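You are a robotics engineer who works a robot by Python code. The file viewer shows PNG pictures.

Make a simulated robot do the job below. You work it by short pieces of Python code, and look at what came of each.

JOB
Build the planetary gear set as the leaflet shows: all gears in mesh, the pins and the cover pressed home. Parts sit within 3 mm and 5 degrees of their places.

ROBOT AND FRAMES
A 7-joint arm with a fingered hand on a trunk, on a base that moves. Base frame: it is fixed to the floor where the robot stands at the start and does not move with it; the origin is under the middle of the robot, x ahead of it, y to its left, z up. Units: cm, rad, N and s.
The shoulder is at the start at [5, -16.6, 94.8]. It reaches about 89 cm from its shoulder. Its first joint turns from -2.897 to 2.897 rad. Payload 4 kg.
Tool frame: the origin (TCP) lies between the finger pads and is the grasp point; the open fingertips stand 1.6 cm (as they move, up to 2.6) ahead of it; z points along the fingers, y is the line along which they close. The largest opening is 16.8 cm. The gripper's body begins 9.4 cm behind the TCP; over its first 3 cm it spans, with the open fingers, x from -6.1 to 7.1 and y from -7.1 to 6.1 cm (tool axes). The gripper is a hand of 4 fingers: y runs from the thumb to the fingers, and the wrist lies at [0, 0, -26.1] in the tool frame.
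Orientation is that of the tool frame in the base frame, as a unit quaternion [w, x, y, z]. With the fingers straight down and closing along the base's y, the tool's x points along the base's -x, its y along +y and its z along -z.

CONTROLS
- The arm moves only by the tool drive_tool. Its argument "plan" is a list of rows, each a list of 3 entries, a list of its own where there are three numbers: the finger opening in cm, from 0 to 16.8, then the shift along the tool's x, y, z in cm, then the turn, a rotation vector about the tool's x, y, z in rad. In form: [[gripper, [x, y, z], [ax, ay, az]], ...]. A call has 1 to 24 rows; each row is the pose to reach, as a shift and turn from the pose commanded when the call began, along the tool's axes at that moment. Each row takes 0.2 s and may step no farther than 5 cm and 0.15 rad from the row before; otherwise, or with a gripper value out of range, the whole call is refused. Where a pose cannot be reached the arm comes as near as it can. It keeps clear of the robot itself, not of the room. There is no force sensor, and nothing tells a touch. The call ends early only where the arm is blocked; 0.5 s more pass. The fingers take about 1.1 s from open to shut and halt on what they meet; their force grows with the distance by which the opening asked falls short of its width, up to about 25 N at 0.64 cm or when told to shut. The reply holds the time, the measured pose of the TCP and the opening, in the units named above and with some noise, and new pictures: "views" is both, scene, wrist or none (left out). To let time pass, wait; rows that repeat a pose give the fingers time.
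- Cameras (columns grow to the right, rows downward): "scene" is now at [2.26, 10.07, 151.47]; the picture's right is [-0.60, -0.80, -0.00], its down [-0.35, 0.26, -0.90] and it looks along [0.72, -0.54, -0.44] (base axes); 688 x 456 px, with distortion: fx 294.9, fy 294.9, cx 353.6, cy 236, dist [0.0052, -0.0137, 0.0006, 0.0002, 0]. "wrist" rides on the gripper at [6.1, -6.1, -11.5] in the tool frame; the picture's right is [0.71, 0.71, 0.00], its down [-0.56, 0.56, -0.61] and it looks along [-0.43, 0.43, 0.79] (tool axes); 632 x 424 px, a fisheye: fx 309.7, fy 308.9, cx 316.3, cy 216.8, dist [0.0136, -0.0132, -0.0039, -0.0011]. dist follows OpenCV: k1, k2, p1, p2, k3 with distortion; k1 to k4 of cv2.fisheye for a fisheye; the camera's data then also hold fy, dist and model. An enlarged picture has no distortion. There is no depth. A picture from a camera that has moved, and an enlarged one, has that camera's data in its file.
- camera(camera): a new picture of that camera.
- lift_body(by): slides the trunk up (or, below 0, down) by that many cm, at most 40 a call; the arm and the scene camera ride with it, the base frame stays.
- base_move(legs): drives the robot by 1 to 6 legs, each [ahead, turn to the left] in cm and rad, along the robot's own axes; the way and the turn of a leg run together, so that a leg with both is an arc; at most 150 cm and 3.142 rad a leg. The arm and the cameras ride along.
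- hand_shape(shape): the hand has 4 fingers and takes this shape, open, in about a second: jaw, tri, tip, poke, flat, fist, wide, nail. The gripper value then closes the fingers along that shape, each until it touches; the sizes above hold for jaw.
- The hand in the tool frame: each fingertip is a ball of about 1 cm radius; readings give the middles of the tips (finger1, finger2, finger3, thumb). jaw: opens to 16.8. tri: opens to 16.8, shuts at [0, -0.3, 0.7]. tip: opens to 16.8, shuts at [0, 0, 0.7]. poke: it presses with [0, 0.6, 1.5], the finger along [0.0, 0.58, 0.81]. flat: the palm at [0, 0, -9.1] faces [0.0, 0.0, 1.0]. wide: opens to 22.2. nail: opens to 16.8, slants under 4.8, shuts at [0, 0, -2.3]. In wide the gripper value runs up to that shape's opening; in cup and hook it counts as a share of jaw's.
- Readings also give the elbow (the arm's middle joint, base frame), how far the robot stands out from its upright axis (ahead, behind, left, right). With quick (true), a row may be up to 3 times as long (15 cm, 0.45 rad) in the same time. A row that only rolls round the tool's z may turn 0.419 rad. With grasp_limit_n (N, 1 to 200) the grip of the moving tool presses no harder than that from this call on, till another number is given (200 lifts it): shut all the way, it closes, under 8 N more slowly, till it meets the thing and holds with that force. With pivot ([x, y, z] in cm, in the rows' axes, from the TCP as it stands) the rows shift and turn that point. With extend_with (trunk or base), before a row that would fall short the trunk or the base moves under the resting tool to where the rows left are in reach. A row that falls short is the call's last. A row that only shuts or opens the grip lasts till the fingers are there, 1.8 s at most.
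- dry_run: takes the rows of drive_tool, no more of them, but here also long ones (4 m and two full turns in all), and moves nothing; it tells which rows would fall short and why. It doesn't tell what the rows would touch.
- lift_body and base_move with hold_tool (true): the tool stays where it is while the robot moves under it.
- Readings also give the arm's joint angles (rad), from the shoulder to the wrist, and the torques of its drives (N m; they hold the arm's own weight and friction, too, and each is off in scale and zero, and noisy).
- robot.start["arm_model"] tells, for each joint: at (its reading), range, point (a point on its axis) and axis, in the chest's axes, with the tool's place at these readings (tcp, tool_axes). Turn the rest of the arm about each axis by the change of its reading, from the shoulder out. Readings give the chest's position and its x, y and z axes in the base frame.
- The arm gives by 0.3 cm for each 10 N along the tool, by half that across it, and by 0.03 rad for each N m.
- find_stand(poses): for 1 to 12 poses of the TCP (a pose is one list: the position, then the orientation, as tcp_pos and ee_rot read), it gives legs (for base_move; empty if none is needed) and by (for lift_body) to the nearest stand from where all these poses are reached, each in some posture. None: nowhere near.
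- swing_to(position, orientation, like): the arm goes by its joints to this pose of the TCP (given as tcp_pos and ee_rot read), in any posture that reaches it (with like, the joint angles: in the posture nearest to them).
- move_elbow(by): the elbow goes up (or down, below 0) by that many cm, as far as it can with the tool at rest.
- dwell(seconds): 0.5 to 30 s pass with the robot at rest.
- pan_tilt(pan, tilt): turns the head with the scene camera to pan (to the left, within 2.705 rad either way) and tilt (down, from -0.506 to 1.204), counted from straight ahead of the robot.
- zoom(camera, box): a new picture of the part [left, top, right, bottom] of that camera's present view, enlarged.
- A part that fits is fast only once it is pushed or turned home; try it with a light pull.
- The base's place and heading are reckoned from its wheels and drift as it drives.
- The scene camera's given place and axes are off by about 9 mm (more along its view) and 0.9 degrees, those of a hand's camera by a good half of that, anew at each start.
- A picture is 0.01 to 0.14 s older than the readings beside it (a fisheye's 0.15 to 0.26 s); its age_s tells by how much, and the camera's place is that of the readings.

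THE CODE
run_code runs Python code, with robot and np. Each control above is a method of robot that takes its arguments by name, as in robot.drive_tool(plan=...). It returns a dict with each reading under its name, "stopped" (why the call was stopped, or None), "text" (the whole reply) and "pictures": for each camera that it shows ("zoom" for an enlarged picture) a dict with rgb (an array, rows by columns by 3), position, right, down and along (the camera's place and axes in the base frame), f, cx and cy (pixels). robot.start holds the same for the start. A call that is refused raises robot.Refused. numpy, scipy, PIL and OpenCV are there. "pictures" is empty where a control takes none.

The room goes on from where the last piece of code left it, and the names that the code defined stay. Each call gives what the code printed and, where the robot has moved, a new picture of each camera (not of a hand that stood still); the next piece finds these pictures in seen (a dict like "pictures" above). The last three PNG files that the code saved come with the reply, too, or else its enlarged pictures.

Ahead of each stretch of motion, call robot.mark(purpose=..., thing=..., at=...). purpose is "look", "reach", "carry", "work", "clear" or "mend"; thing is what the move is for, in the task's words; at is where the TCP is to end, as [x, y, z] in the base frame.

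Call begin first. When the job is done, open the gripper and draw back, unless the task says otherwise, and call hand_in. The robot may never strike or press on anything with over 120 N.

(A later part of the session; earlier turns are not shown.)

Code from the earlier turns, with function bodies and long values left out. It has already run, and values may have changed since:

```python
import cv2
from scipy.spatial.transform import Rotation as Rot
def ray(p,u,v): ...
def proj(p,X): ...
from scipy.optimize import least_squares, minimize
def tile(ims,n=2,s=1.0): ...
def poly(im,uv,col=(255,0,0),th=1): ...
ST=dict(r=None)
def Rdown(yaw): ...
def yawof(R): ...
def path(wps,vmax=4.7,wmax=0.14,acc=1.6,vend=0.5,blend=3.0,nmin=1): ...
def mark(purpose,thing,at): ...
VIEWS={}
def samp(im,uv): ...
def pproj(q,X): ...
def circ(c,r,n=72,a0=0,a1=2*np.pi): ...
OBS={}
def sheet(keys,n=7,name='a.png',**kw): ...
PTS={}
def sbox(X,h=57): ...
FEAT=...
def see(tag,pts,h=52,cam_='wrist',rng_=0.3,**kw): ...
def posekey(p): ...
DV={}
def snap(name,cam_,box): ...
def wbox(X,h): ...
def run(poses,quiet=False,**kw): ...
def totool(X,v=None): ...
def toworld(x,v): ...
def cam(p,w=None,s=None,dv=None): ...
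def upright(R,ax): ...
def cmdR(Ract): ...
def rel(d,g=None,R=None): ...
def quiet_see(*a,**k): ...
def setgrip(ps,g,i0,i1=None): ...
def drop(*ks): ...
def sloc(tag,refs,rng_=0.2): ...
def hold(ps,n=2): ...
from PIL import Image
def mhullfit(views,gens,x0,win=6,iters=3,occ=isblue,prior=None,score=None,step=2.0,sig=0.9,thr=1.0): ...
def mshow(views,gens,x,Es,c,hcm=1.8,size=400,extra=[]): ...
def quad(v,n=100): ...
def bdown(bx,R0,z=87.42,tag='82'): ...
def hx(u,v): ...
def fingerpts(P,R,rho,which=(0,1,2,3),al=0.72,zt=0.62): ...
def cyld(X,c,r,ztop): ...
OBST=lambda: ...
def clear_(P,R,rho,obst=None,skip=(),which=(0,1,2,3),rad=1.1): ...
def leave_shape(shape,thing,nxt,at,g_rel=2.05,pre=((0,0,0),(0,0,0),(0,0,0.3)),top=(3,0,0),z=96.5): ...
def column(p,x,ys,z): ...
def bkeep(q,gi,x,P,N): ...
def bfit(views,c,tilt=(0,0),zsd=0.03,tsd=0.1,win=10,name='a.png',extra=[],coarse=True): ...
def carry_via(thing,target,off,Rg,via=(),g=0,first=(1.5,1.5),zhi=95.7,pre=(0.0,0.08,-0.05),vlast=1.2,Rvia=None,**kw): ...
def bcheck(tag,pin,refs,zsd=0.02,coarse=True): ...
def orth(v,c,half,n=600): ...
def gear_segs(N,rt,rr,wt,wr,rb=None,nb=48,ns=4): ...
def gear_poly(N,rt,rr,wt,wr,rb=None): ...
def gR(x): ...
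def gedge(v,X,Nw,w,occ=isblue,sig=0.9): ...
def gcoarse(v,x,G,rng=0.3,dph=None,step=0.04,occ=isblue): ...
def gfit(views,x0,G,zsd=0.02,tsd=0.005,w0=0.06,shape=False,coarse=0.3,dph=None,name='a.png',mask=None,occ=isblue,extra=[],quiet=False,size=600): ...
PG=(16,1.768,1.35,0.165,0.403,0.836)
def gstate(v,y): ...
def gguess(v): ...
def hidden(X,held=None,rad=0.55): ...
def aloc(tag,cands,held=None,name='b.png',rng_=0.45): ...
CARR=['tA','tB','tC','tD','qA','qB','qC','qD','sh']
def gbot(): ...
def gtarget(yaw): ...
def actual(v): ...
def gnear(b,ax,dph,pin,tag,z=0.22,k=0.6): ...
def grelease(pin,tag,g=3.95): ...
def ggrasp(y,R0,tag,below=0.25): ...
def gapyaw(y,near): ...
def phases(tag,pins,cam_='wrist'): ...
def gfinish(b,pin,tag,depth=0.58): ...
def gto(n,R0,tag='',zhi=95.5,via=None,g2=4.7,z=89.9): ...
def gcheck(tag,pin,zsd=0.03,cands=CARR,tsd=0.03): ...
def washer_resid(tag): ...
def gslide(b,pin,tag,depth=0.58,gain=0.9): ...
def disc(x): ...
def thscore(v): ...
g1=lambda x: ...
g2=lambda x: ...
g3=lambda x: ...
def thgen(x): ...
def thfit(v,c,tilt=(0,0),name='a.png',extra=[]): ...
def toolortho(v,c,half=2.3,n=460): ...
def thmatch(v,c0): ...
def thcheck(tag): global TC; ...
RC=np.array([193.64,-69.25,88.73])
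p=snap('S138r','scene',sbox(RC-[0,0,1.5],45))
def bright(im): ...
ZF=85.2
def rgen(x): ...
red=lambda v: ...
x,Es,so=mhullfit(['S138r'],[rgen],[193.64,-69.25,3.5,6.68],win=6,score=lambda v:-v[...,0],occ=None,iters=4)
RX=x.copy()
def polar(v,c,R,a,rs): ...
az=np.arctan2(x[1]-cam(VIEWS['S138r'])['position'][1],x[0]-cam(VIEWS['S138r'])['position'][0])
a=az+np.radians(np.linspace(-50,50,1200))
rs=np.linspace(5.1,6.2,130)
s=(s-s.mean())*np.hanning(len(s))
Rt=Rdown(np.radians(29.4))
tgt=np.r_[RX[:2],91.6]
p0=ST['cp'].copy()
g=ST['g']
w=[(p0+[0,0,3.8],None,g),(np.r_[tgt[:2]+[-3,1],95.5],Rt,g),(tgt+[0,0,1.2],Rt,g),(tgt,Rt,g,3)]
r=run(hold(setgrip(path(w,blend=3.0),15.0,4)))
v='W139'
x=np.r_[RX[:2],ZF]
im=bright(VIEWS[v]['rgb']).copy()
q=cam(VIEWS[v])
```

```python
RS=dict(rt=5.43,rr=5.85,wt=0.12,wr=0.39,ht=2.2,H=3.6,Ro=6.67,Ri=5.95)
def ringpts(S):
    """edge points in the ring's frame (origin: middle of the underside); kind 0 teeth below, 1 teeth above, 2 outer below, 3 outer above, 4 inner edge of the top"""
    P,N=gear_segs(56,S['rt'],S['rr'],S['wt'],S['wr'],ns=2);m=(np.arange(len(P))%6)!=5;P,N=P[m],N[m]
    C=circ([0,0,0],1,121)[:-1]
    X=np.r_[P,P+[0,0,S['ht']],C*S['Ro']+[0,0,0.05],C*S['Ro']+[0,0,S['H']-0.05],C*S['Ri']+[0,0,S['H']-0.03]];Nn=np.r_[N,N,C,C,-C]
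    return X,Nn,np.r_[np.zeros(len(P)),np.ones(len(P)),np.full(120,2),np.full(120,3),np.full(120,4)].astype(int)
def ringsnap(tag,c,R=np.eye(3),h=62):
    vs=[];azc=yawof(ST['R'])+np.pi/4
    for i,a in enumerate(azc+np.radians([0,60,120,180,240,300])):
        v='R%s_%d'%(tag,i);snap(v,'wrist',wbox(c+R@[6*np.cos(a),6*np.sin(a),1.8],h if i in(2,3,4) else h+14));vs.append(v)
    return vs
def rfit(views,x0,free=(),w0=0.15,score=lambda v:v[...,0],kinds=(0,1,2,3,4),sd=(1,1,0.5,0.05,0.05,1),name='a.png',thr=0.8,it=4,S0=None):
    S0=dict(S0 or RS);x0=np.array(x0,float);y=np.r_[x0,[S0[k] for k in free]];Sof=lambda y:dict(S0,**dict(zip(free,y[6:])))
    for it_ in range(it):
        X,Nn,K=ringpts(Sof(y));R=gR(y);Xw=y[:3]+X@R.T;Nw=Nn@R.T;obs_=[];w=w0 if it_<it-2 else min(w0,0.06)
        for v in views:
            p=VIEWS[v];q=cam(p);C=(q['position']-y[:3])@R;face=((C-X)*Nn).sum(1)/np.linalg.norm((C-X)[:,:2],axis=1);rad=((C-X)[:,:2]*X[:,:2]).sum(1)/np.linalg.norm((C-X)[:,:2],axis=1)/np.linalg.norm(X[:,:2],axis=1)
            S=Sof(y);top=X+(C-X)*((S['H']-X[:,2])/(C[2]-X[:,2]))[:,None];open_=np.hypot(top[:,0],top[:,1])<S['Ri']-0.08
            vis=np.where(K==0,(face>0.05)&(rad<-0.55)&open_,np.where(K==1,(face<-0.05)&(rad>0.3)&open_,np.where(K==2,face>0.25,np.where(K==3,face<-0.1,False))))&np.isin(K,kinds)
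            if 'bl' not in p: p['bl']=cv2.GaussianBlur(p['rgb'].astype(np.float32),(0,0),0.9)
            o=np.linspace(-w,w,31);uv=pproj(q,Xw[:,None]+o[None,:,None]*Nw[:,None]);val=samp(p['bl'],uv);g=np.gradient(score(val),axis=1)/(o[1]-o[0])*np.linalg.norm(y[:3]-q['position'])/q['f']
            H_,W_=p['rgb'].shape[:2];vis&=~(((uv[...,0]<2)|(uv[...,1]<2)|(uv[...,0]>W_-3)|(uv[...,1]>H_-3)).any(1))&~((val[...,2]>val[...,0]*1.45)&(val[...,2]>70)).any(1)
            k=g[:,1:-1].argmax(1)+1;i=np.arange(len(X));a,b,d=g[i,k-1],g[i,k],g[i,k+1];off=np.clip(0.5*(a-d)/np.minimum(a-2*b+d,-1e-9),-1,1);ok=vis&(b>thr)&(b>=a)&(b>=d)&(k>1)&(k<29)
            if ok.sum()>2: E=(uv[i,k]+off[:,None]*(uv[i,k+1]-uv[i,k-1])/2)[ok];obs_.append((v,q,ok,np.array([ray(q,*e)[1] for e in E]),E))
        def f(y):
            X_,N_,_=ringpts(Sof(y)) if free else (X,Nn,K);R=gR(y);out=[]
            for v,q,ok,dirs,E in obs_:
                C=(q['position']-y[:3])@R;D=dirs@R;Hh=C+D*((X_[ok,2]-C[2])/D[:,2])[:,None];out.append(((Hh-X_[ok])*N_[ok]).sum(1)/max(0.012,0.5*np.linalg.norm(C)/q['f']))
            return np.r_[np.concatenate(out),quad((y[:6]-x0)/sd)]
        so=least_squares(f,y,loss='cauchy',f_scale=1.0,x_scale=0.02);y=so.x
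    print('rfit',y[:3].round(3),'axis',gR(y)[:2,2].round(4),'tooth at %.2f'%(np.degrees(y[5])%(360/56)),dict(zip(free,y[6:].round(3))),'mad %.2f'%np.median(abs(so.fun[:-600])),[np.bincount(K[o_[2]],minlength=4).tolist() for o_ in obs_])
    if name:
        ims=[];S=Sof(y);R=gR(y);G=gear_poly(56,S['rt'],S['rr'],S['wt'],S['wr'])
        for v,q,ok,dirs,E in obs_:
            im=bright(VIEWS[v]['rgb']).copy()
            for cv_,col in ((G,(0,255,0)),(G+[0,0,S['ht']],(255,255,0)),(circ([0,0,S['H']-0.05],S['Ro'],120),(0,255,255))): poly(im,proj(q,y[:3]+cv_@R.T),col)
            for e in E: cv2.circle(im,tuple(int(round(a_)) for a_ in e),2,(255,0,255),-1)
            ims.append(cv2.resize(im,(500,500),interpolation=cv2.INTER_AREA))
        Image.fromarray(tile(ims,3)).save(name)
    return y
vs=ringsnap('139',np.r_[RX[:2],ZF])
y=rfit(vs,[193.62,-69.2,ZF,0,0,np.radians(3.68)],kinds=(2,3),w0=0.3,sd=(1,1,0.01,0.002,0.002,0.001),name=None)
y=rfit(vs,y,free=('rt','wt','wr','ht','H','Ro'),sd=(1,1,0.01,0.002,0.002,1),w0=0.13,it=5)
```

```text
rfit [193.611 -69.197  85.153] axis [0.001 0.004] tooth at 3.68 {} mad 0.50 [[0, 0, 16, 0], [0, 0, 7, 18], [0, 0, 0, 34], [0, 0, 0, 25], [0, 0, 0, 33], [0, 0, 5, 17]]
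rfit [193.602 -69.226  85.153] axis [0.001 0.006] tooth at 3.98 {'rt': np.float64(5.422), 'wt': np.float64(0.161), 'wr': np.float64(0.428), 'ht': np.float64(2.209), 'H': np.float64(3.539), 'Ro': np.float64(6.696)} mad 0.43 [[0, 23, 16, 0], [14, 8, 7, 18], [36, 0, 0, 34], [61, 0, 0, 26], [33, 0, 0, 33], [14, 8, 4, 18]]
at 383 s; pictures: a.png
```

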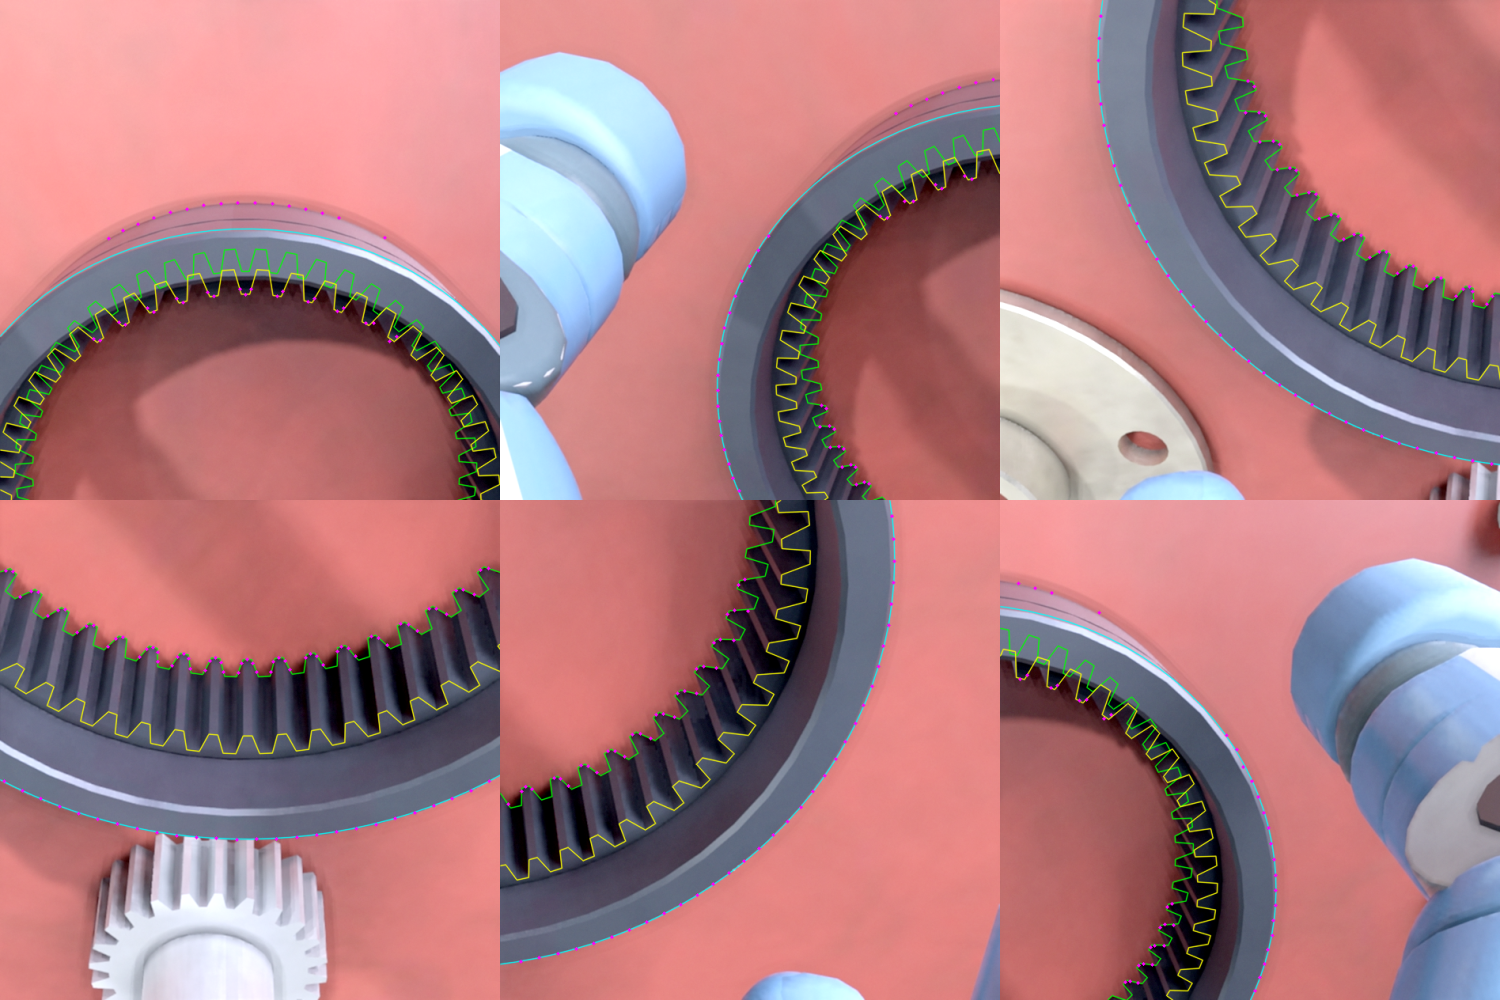

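```python
RS.update(rt=5.422,wt=0.16,wr=0.428,ht=2.21,H=3.54,Ro=6.696);yr=y[:6].copy()
tgt=np.r_[yr[:2]+0.35*ST['diff'][:2],88.55]-Rt@[-0.02,0.03,0];mark('reach','ring gear',tgt);R_=cmdR(Rt)
ps=path([(np.r_[tgt[:2],90.3],R_,None,1.2),(tgt,R_,None,0.9)],blend=0.3)
r=run(ps+[(tgt,R_,15.0),(tgt,R_,0),(tgt,R_,0)],grasp_limit_n=7);print(r['fingertips'])
r=run([(tgt,R_,0)]*2,grasp_limit_n=25);print(r['fingertips'])
vs=ringsnap('140',yr[:3]);y=rfit(vs,yr,kinds=(2,3),w0=0.3,sd=(1,1,0.1,0.01,0.01,0.001),name=None);y=rfit(vs,y,w0=0.13,sd=(1,1,0.1,0.01,0.01,1),it=5)
RT={}
def rstate(v,y):
    q=cam(VIEWS[v]);RT['c']=totool(y[:3],v);RT['R']=q['TR'].T@gR(y);print('  in tool',RT['c'].round(3),'axis',RT['R'][:,2].round(4),'tooth from tool x %.2f'%(np.degrees(np.arctan2(RT['R'][1,0],RT['R'][0,0]))%(360/56)))
rstate(vs[0],y)
```

```text
t 385.1 tcp [193.66 -69.36  88.57] err [ 0.07 -0.27  0.02] rot err [ 0.006 -0.007  0.004] tilt [0.003 0.003] yaw 0.516 grip 12.86 rows 7 tq [-0.07, -1.01, -10.67, -8.28, -0.07, -0.05, 0.14]
[[7.53, -0.02, 0.75], [-0.08, 7.35, 0.62], [-7.23, -0.01, 0.55], [-0.04, -7.43, 0.72]]
t 385.8 tcp [193.65 -69.35  88.57] err [ 0.06 -0.26  0.02] rot err [ 0.005 -0.009  0.002] tilt [0.006 0.002] yaw 0.514 grip 12.66 rows 2 tq [-0.03, -1.32, -10.57, -8.7, -0.47, -0.08, 0.08]
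[[7.36, -0.01, 0.72], [-0.03, 7.22, 0.66], [-7.2, -0.02, 0.66], [0.03, -7.34, 0.71]]
rfit [193.667 -69.278  85.198] axis [0.004 0.013] tooth at 3.98 {} mad 0.44 [[0, 0, 14, 0], [0, 0, 3, 14], [0, 0, 0, 25], [0, 0, 0, 23], [0, 0, 0, 26], [0, 0, 3, 13]]
rfit [193.664 -69.269  85.219] axis [0.002 0.004] tooth at 3.88 {} mad 0.49 [[0, 23, 16, 0], [14, 6, 4, 14], [29, 0, 0, 25], [52, 0, 0, 23], [31, 0, 0, 25], [13, 7, 3, 13]]
  in tool [0.047 0.002 3.303] axis [ 0.008 -0.001 -1.   ] tooth from tool x 6.18
at 386 s; pictures: scene, wrist, a.png
```

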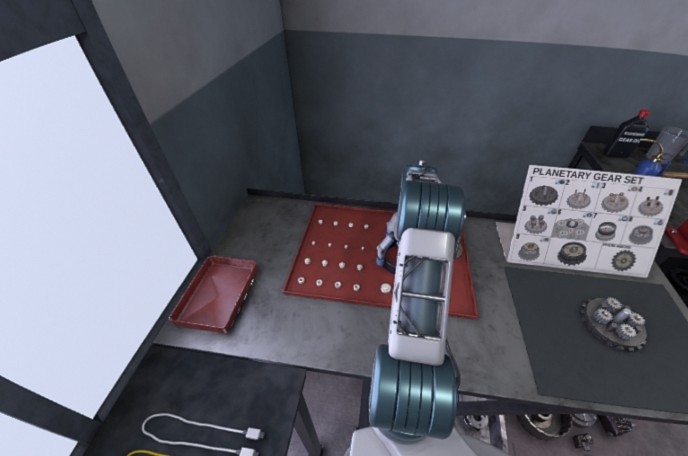

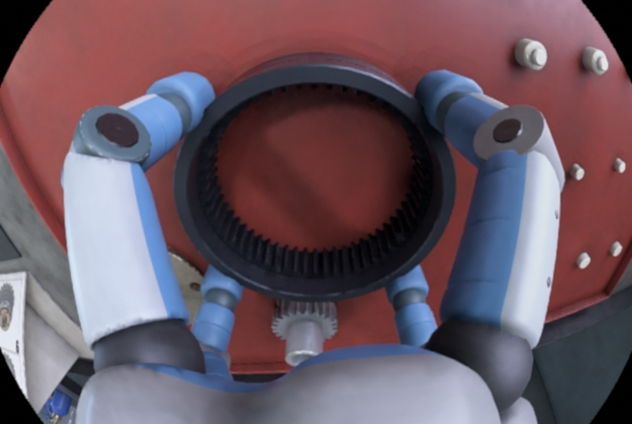

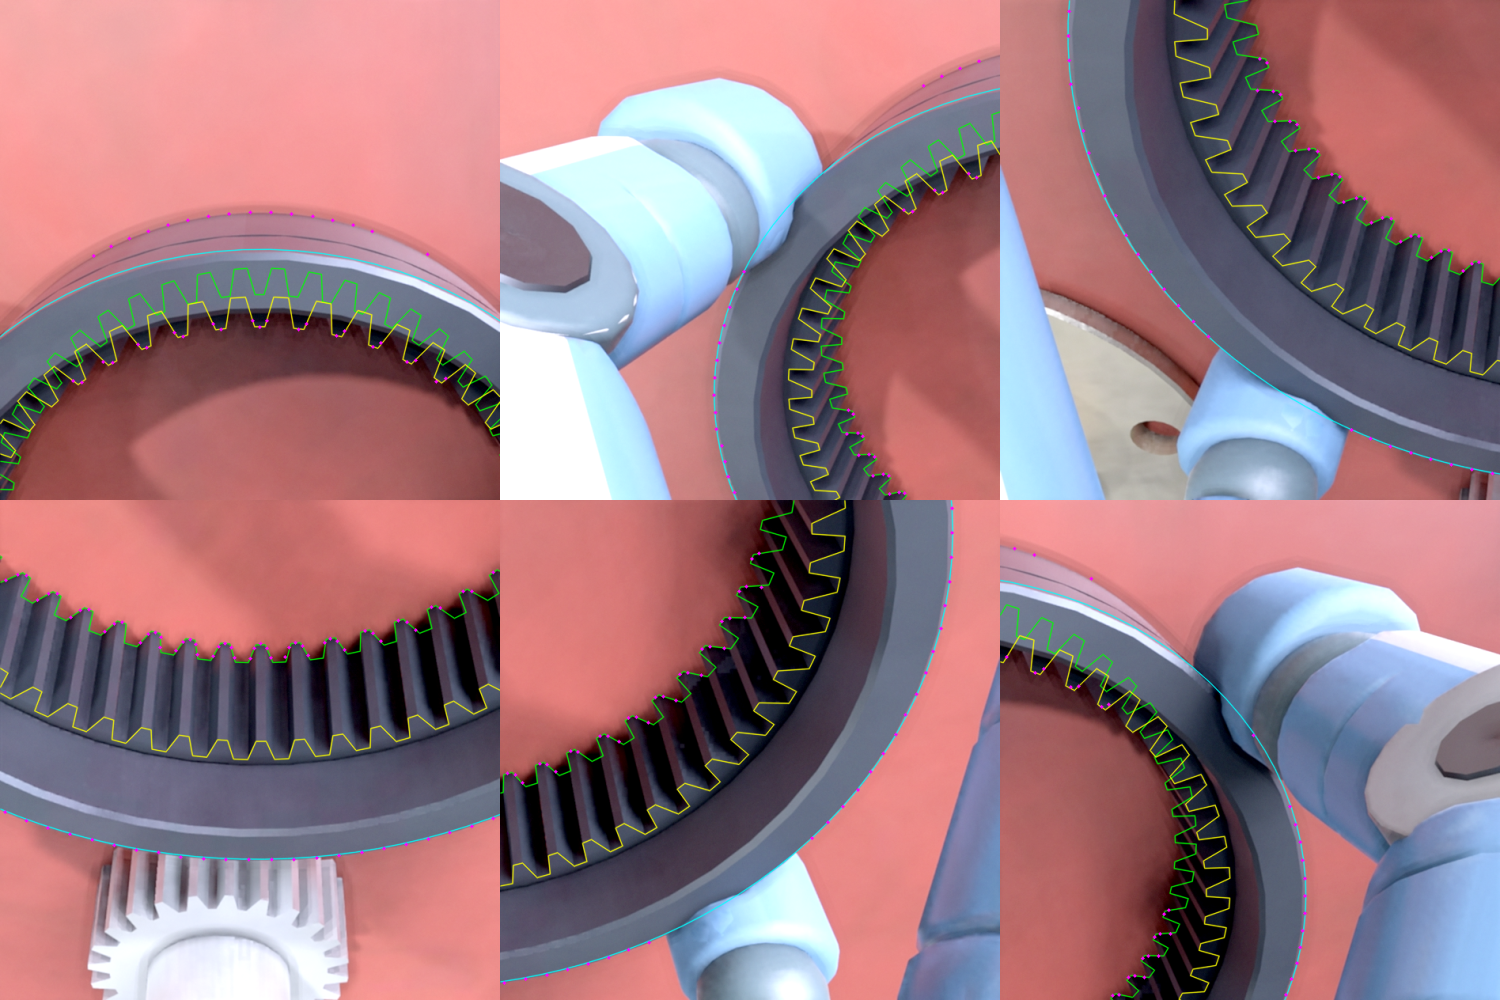

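```python
mark('carry','ring gear',ST['cp']+[0,0,3.2])
r=run(hold([rel([0,0,z]) for z in (0.3,0.9,1.8,2.7,3.2)]));print(r['fingertips'])
def rguess(v):
    q=cam(VIEWS[v]);R=q['TR']@RT['R'];n=R[:,2];t=np.array([-n[1],n[0]]);Rz=Rot.from_rotvec([t[0],t[1],0]).as_matrix().T@R
    return np.r_[toworld(RT['c'],v),t,np.arctan2(Rz[1,0],Rz[0,0])]
vs=ringsnap('141',ST['p']+ST['R']@RT['c']);y=rfit(vs,rguess(vs[0]),kinds=(2,3),w0=0.3,sd=(1,1,0.1,0.01,0.01,0.001),name=None);y=rfit(vs,y,w0=0.13,sd=(1,1,0.1,0.01,0.01,1),it=5);rstate(vs[0],y)
```

```text
t 387.7 tcp [193.8  -69.41  91.72] err [ 0.21 -0.32 -0.03] rot err [-0.002 -0.001  0.002] tilt [-0.003 -0.005] yaw 0.514 grip 12.67 rows 7 tq [0.5, -0.51, -13.28, -11.49, 0.04, -0.06, 0.16]
[[7.36, -0.01, 0.72], [-0.03, 7.22, 0.66], [-7.2, -0.02, 0.66], [-0.02, -7.22, 0.72]]
rfit [193.747 -69.394  88.364] axis [0.011 0.013] tooth at 3.93 {} mad 0.41 [[0, 0, 16, 0], [0, 0, 4, 8], [0, 0, 0, 24], [0, 0, 0, 22], [0, 0, 0, 24], [0, 0, 3, 14]]
rfit [193.748 -69.385  88.376] axis [0.01  0.008] tooth at 3.99 {} mad 0.46 [[0, 23, 17, 0], [14, 6, 5, 9], [30, 0, 0, 24], [57, 0, 0, 22], [31, 0, 0, 24], [14, 6, 4, 13]]
  in tool [0.052 0.    3.335] axis [ 0.007 -0.001 -1.   ] tooth from tool x 6.12
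at 388 s; pictures: scene, wrist, a.png
```

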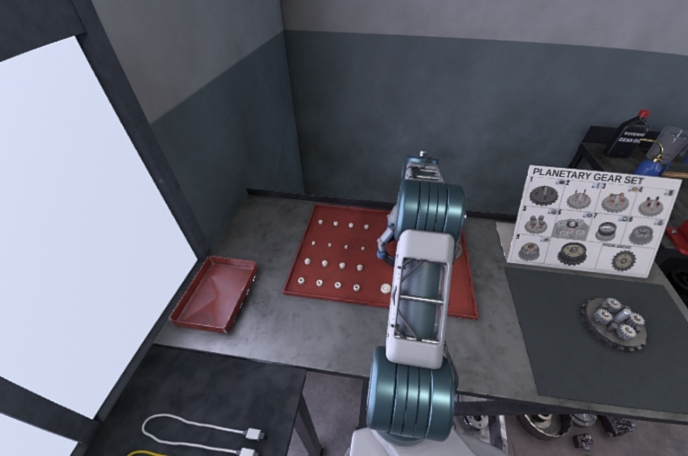

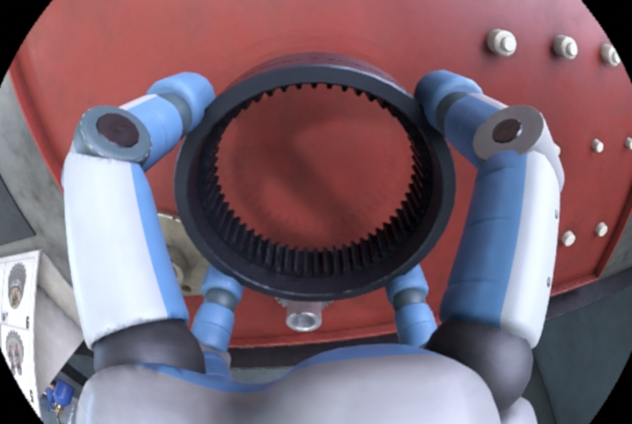

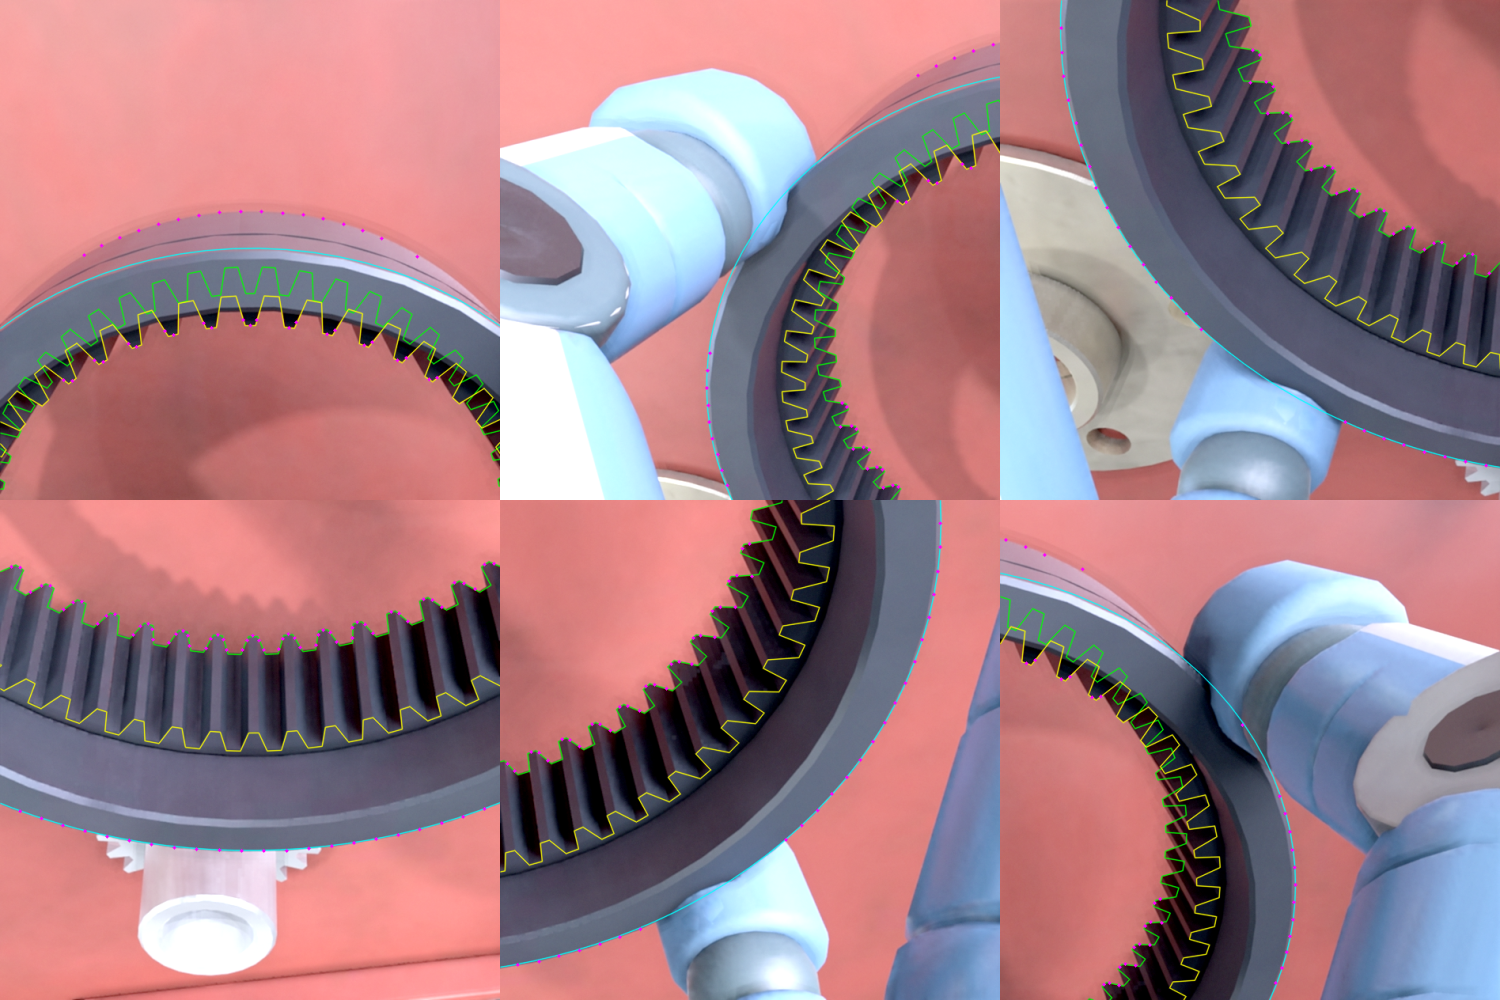

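```python
RPH=np.radians(85.61+0.03)%np.radians(360/56);RP=np.radians(360/56);RBIAS=np.array([0.002,0.004,0])
def rtarget(yaw):
    R=upright(Rdown(yaw),-RT['R'][:,2]);R=Rot.from_rotvec(np.cross([0,0,1.],RBIAS)).as_matrix()@R;G_=R@RT['R'];ph=np.arctan2(G_[1,0],G_[0,0]);d=(RPH-ph+RP/2)%RP-RP/2
    return Rot.from_rotvec([0,0,d]).as_matrix()@R
Rg=rtarget(np.radians(40.6));print(np.degrees(yawof(Rg)));C0=np.mean([PTS[n][:2] for n in('tA','tB','tC','tD')],0);print(C0,PTS['sh'])
tgt=np.r_[C0,90.25]-Rg@RT['c']+[0,0.05,0.1];mark('carry','ring gear',tgt);p0=ST['cp'].copy()
ps=hold(path([(np.r_[p0[:2]+[-1.5,1],97.0],None,0,3),(np.r_[tgt[:2],98.3],Rg,0,4),(tgt+[0,0,1.5],Rg,0,2.2),(tgt,Rg,0,1.0)],blend=2.0),3)
for p_,R_,g_ in ps[-12:]: print(p_.round(1),end=' ')
r=run(ps);print(r['fingertips'])
k=see('W142',CARR,rng_=0.45);sheet(k,9,size=140,name='b.png');drop(*k)
```

```text
40.33285632505558
[138.06  -50.568] [138.057 -50.562  92.082]
[154.1 -55.8  97.9] [150.5 -54.6  98. ] [146.8 -53.4  98.1] [143.2 -52.2  98.2] [139.7 -51.1  98.3] [138.1 -50.6  97.5] [138.  -50.6  95.6] [138.  -50.6  94.6] [138.  -50.6  93.7] [138.  -50.6  93.7] [138.  -50.6  93.7] [138.  -50.6  93.7] t 393.8 tcp [137.9  -51.    93.48] err [-0.11 -0.44 -0.21] rot err [ 0.004 -0.004 -0.003] tilt [0.007 0.005] yaw 0.700 grip 12.67 rows 24 tq [0.43, -0.57, -15.01, -12.04, 0.09, 0.0, 0.16]
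[[7.36, -0.01, 0.72], [-0.03, 7.22, 0.66], [-7.2, -0.02, 0.66], [-0.02, -7.22, 0.72]]
tA d [0.035 0.076] r 0.379 mad 0.001
tB d [0.033 0.064] r 0.379 mad 0.001
tC d [0.022 0.027] r 0.392 mad 0.004
tD d [0.036 0.051] r 0.379 mad 0.001
qA d [0.02 0.04] r 0.653 mad 0.005
qB d [0.033 0.05 ] r 0.636 mad 0.002
qC d [0.014 0.045] r 0.640 mad 0.002
qD d [0.022 0.03 ] r 0.653 mad 0.004
sh d [0.027 0.055] r 0.691 mad 0.004
at 394 s; pictures: scene, wrist, b.png
```

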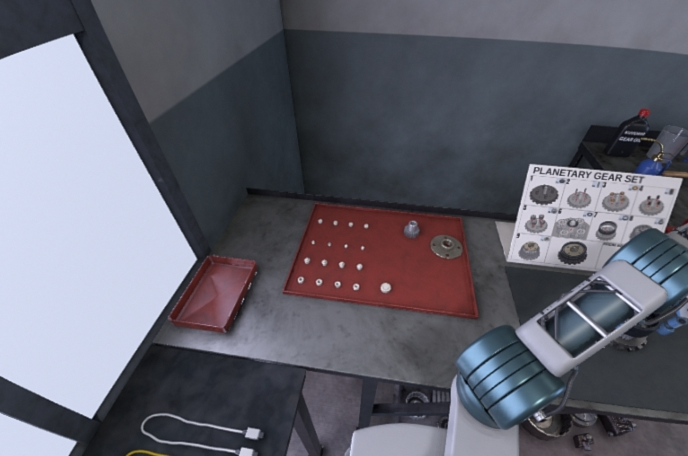

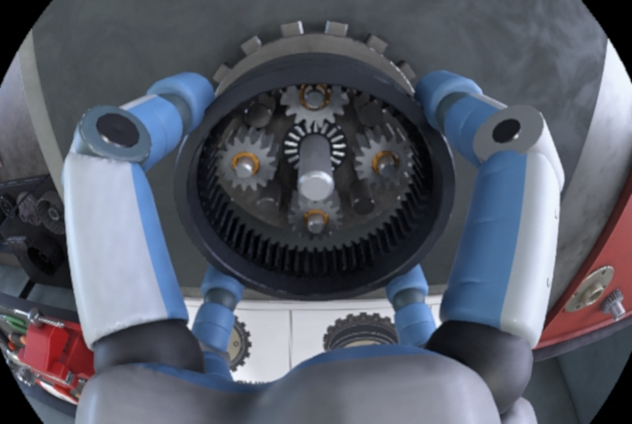

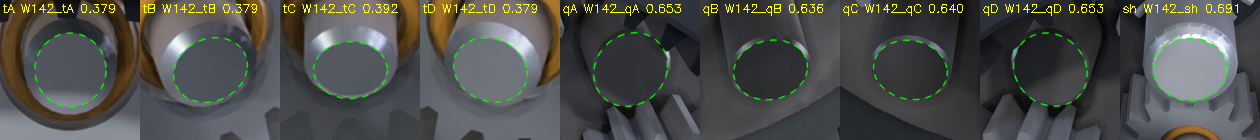

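```python
from shapely.geometry import Polygon
print('shapely ok')
```

```text
Traceback (most recent call last):
  File "code220", line 1, in <module>
    from shapely.geometry import Polygon
ModuleNotFoundError: No module named 'shapely'
at 394 s; pictures: none, as the robot has not moved
```

```python
def cloc(tag,refs):
    k=quiet_see('W'+tag,refs,rng_=0.35);good=[a for a in k if OBS[a]['mad']<0.008 and abs(OBS[a]['r']-FEAT[a[0]]['r'])<0.022]
    for a in good: OBS[a]['sg']=2
    p0=OBS[good[0]]['p'];sdv=np.array([0.2,0.2,0.2]+[0.002]*3)
    def f(dv): return np.r_[np.concatenate([(proj(cam(OBS[a]['p'],dv=dv),PTS[a[0]])[0]-OBS[a]['uv'])/np.hypot(0.4,0.006*OBS[a]['p']['f']/OBS[a]['dist'])/2 for a in good]),dv/sdv]
    so=least_squares(f,np.zeros(6),loss='soft_l1',f_scale=2,x_scale=sdv);DV[posekey(p0)]=so.x;print('cloc',[a[0] for a in good],so.x[:3].round(3),so.x[3:].round(4),'rms %.2f'%np.sqrt(np.mean(so.fun[:-6]**2)));drop(*k)
def segd(P,poly_):
    A=poly_[:-1];B=poly_[1:];d=B-A;t=np.clip(((P[:,None]-A)*d).sum(-1)/(d*d).sum(-1),0,1);D=np.linalg.norm(P[:,None]-A-t[...,None]*d,axis=-1).min(1)
    ins=((A[:,1]>P[:,None,1])!=(B[:,1]>P[:,None,1]))&(P[:,None,0]<A[:,0]+(P[:,None,1]-A[:,1])*d[:,0]/np.where(d[:,1]==0,1e-12,d[:,1]));return D,ins.sum(1)%2==1
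def poly2(G,c,ph): return gear_poly(*G)[:,:2]@np.array([[np.cos(ph),np.sin(ph)],[-np.sin(ph),np.cos(ph)]])+c[:2]
def gapto(Pp,Rp,inner):
    """least clearance between a planet outline and a ring (inner=True) or sun outline; below 0 they overlap"""
    D1,i1=segd(Pp[:-1],Rp);D2,i2=segd(Rp[:-1],Pp);return min(np.where(i1==inner,D1,-D1).min(),np.where(i2,-D2,D2).min())
RG=lambda:(56,RS['rt'],RS['rr'],RS['wt'],RS['wr'])
def ringgaps(c,ph): return np.array([gapto(poly2(PG,PL[n],PL[n][5]),poly2(RG(),c,ph),True) for n in PL])
def rcheck(tag,planets=False,refs=('tA','tB','tC','tD','qB','qC','sh')):
    global PL
    cloc(tag,list(refs));vs=ringsnap(tag,ST['p']+ST['R']@RT['c']);actual(vs[0])
    y=rfit(vs,rguess(vs[0]),w0=0.1,sd=(0.1,0.1,0.03,0.003,0.003,0.01),it=4,score=lambda v:np.log(v.mean(-1)+8)*40,thr=0.7);rstate(vs[0],y)
    if planets: PL=phases(tag,['tA','tB','tC','tD'])
    print('  ring underside rel goal',(y[:2]-C0).round(3),'over planets %.2f'%(y[2]-89.44),'phase error %.2f deg'%np.degrees((y[5]-RPH+RP/2)%RP-RP/2),'gaps',ringgaps(y[:2],y[5]).round(3));return y
y=rcheck('142',True)
so=minimize(lambda z:-ringgaps(z[:2],z[2]/5.6).min(),np.r_[C0,RPH*5.6],method='Nelder-Mead',options=dict(initial_simplex=np.r_[C0,RPH*5.6]+np.r_[np.zeros((1,3)),np.eye(3)*0.03],xatol=0.002))
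print('best',so.x[:2]-C0,np.degrees(so.x[2]/5.6-RPH),ringgaps(so.x[:2],so.x[2]/5.6),'nominal',ringgaps(C0,RPH))
```

```text
cloc ['tA', 'tB', 'tC', 'tD', 'qB', 'qC', 'sh'] [-0.032 -0.08  -0.038] [ 0.001 -0.001  0.   ] rms 0.53
actual [137.924 -51.     93.385] tilt [0.007 0.005] yaw 0.700 diff to cmd [-0.086 -0.445 -0.3  ]
rfit [137.985 -50.97   90.026] axis [-0.002  0.001] tooth at 1.93 {} mad 0.42 [[0, 20, 18, 0], [12, 4, 5, 8], [28, 0, 0, 24], [57, 0, 0, 22], [31, 0, 0, 24], [14, 5, 5, 5]]
  in tool [0.035 0.014 3.359] axis [ 0.008 -0.001 -1.   ] tooth from tool x 6.04
tA rel seat [-0.01 -0.04  0.05] phase error -0.11
tB rel seat [-0.01  0.01  0.04] phase error 0.07
tC rel seat [-0.02 -0.05  0.02] phase error 0.17
tD rel seat [0.04 0.03 0.03] phase error 0.60
  ring underside rel goal [-0.075 -0.402] over planets 0.59 phase error -0.14 deg gaps [-0.279 -0.171  0.078 -0.138]
best [-0.036  0.   ] 0.1605975328254113 [-0.001 -0.001 -0.002  0.014] nominal [ 0.041  0.004 -0.021  0.013]
at 394 s; pictures: a.png
```

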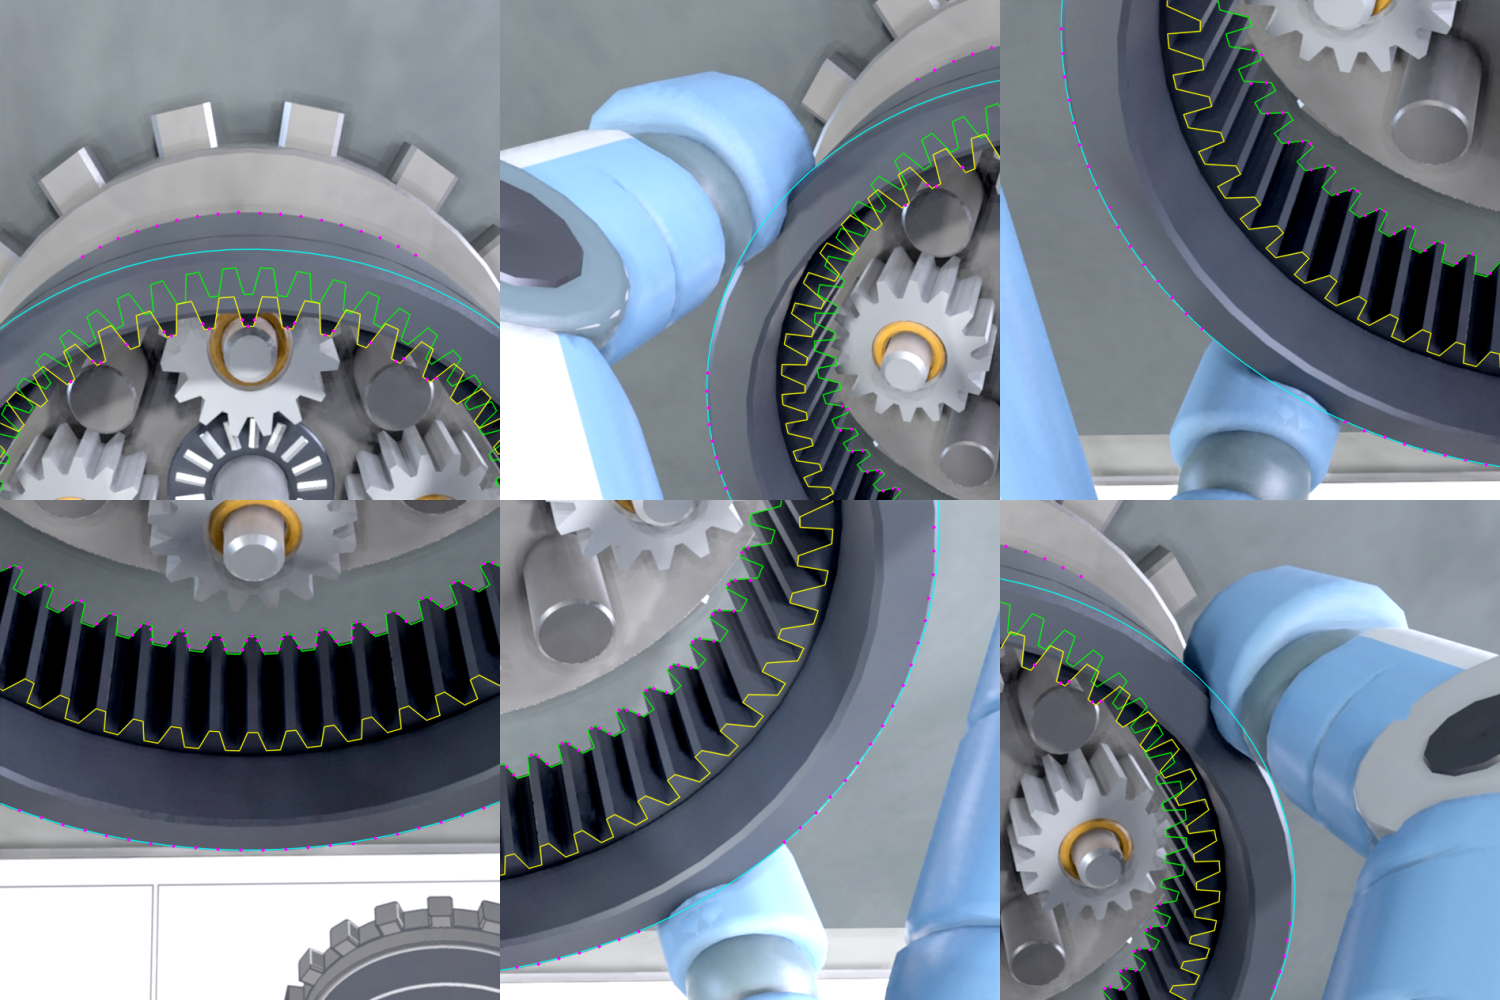

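```python
RGOAL=C0+[-0.02,-0.015];RPG=RPH+np.radians(0.1)
def rmove(y,z,k=0.0,gain=1.0,level=True,n=2):
    dph=(RPG-y[5]+RP/2)%RP-RP/2;ax=gR(y)[:,2]-RBIAS;dR=Rot.from_rotvec([0,0,dph]).as_matrix()@Rot.from_rotvec(np.cross(ax,[0,0,1.])*(0.7 if level else 0)).as_matrix()
    goal=np.r_[y[:2]+gain*(RGOAL-y[:2])+k*ST['diff'][:2],89.44+z];p_=goal+dR@(ST['cp']-y[:3]);R_=dR@ST['cR'];mark('carry','ring gear',p_);p0=ST['cp'].copy()
    print('move',(p_-p0).round(3),'turn %.2f'%np.degrees(dph))
    return run(hold([(np.r_[p_[:2],p0[2]+(p_[2]-p0[2])*(i+1)/n],R_,0) for i in range(n)],3))
r=rmove(y,0.27,k=0.3);y=rcheck('143')
```

```text
move [ 0.04   0.262 -0.316] turn 0.24
t 395.4 tcp [138.07 -50.68  93.2 ] err [0.11 0.06 0.13] rot err [ 0.006 -0.007  0.003] tilt [0.007 0.005] yaw 0.711 grip 12.67 rows 5 tq [0.53, -0.56, -14.88, -11.93, 0.03, -0.01, 0.15]
cloc ['tA', 'tB', 'tC', 'tD', 'qB', 'qC', 'sh'] [-0.047 -0.03   0.009] [ 0.001 -0.001 -0.001] rms 0.51
actual [138.036 -50.696  93.112] tilt [0.008 0.005] yaw 0.709 diff to cmd [0.073 0.043 0.043]
rfit [138.097 -50.665  89.755] axis [-0.002  0.001] tooth at 2.44 {} mad 0.48 [[0, 20, 18, 0], [12, 4, 5, 8], [27, 0, 0, 24], [57, 0, 0, 22], [30, 0, 0, 22], [13, 6, 5, 4]]
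  in tool [0.036 0.013 3.357] axis [ 0.008 -0.001 -1.   ] tooth from tool x 6.05
  ring underside rel goal [ 0.038 -0.097] over planets 0.32 phase error 0.37 deg gaps [-0.01  -0.029 -0.052 -0.122]
at 395 s; pictures: scene, wrist, a.png
```

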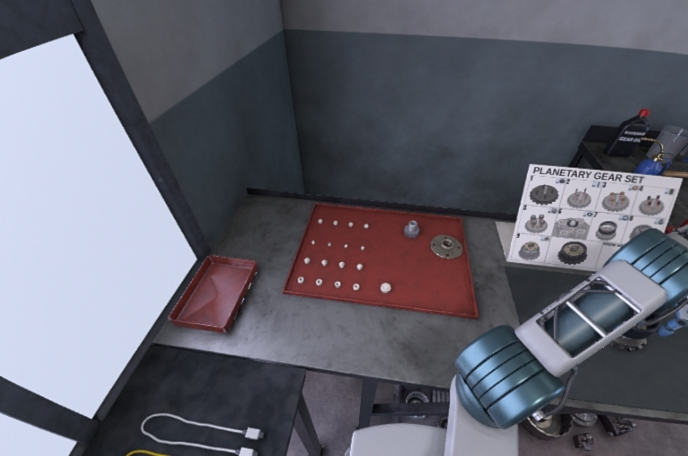

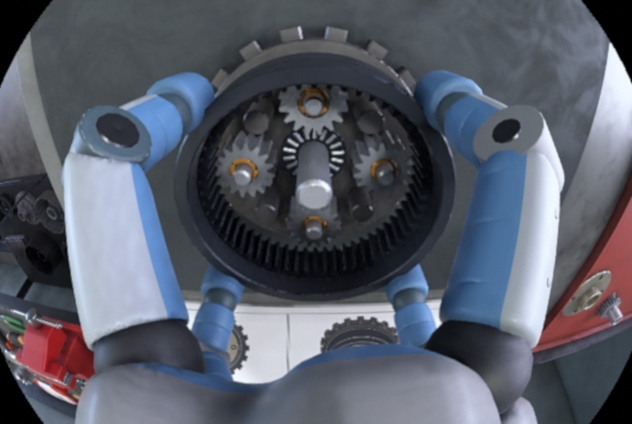

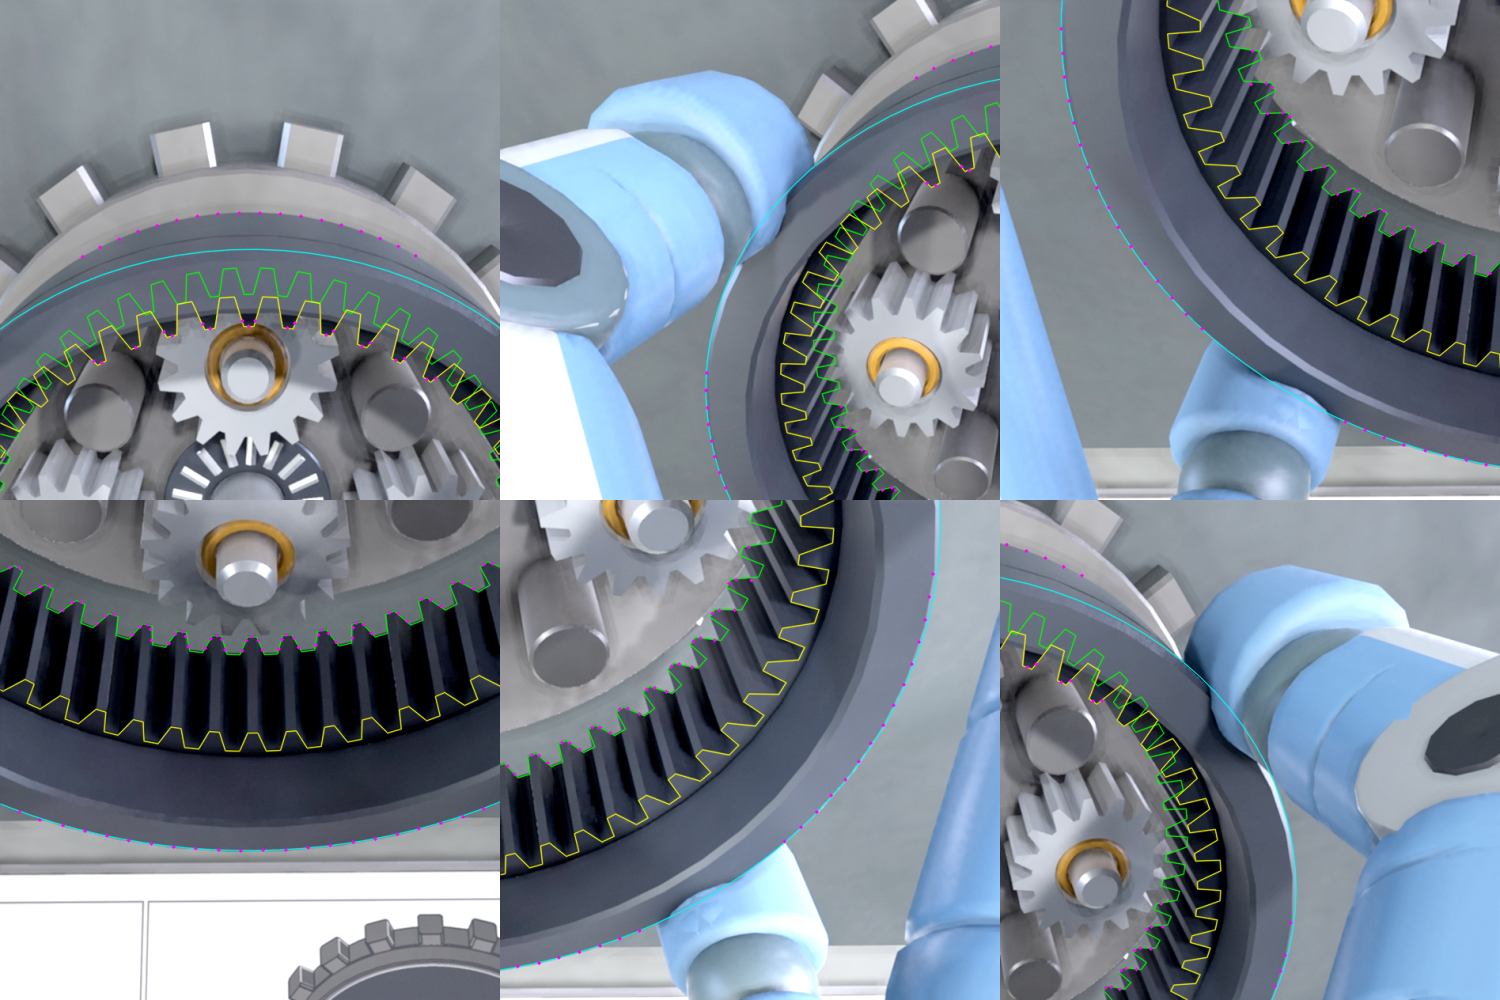

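```python
r=rmove(y,0.13,k=0.0,gain=0.85,level=False,n=1);y=rcheck('144')
```

```text
move [-0.049  0.07  -0.185] turn -0.27
t 396.7 tcp [138.04 -50.74  93.04] err [ 0.05 -0.11  0.11] rot err [ 0.006 -0.007  0.008] tilt [0.007 0.005] yaw 0.711 grip 12.67 rows 4 tq [0.52, -0.62, -14.79, -11.92, 0.04, 0.02, 0.15]
cloc ['tA', 'tB', 'tC', 'tD', 'qB', 'qC', 'sh'] [-0.084  0.011 -0.003] [ 0.001 -0.    -0.001] rms 0.47
actual [137.974 -50.646  92.933] tilt [0.007 0.005] yaw 0.710 diff to cmd [-0.013 -0.02   0.006]
rfit [138.033 -50.616  89.573] axis [-0.001  0.001] tooth at 2.49 {} mad 0.51 [[0, 20, 18, 0], [14, 4, 5, 8], [28, 0, 0, 24], [57, 0, 0, 22], [31, 0, 0, 22], [14, 6, 5, 6]]
  in tool [0.034 0.012 3.36 ] axis [ 0.008 -0.001 -1.   ] tooth from tool x 6.03
  ring underside rel goal [-0.027 -0.048] over planets 0.13 phase error 0.42 deg gaps [-0.033 -0.016 -0.013 -0.06 ]
at 397 s; pictures: scene, wrist, a.png
```

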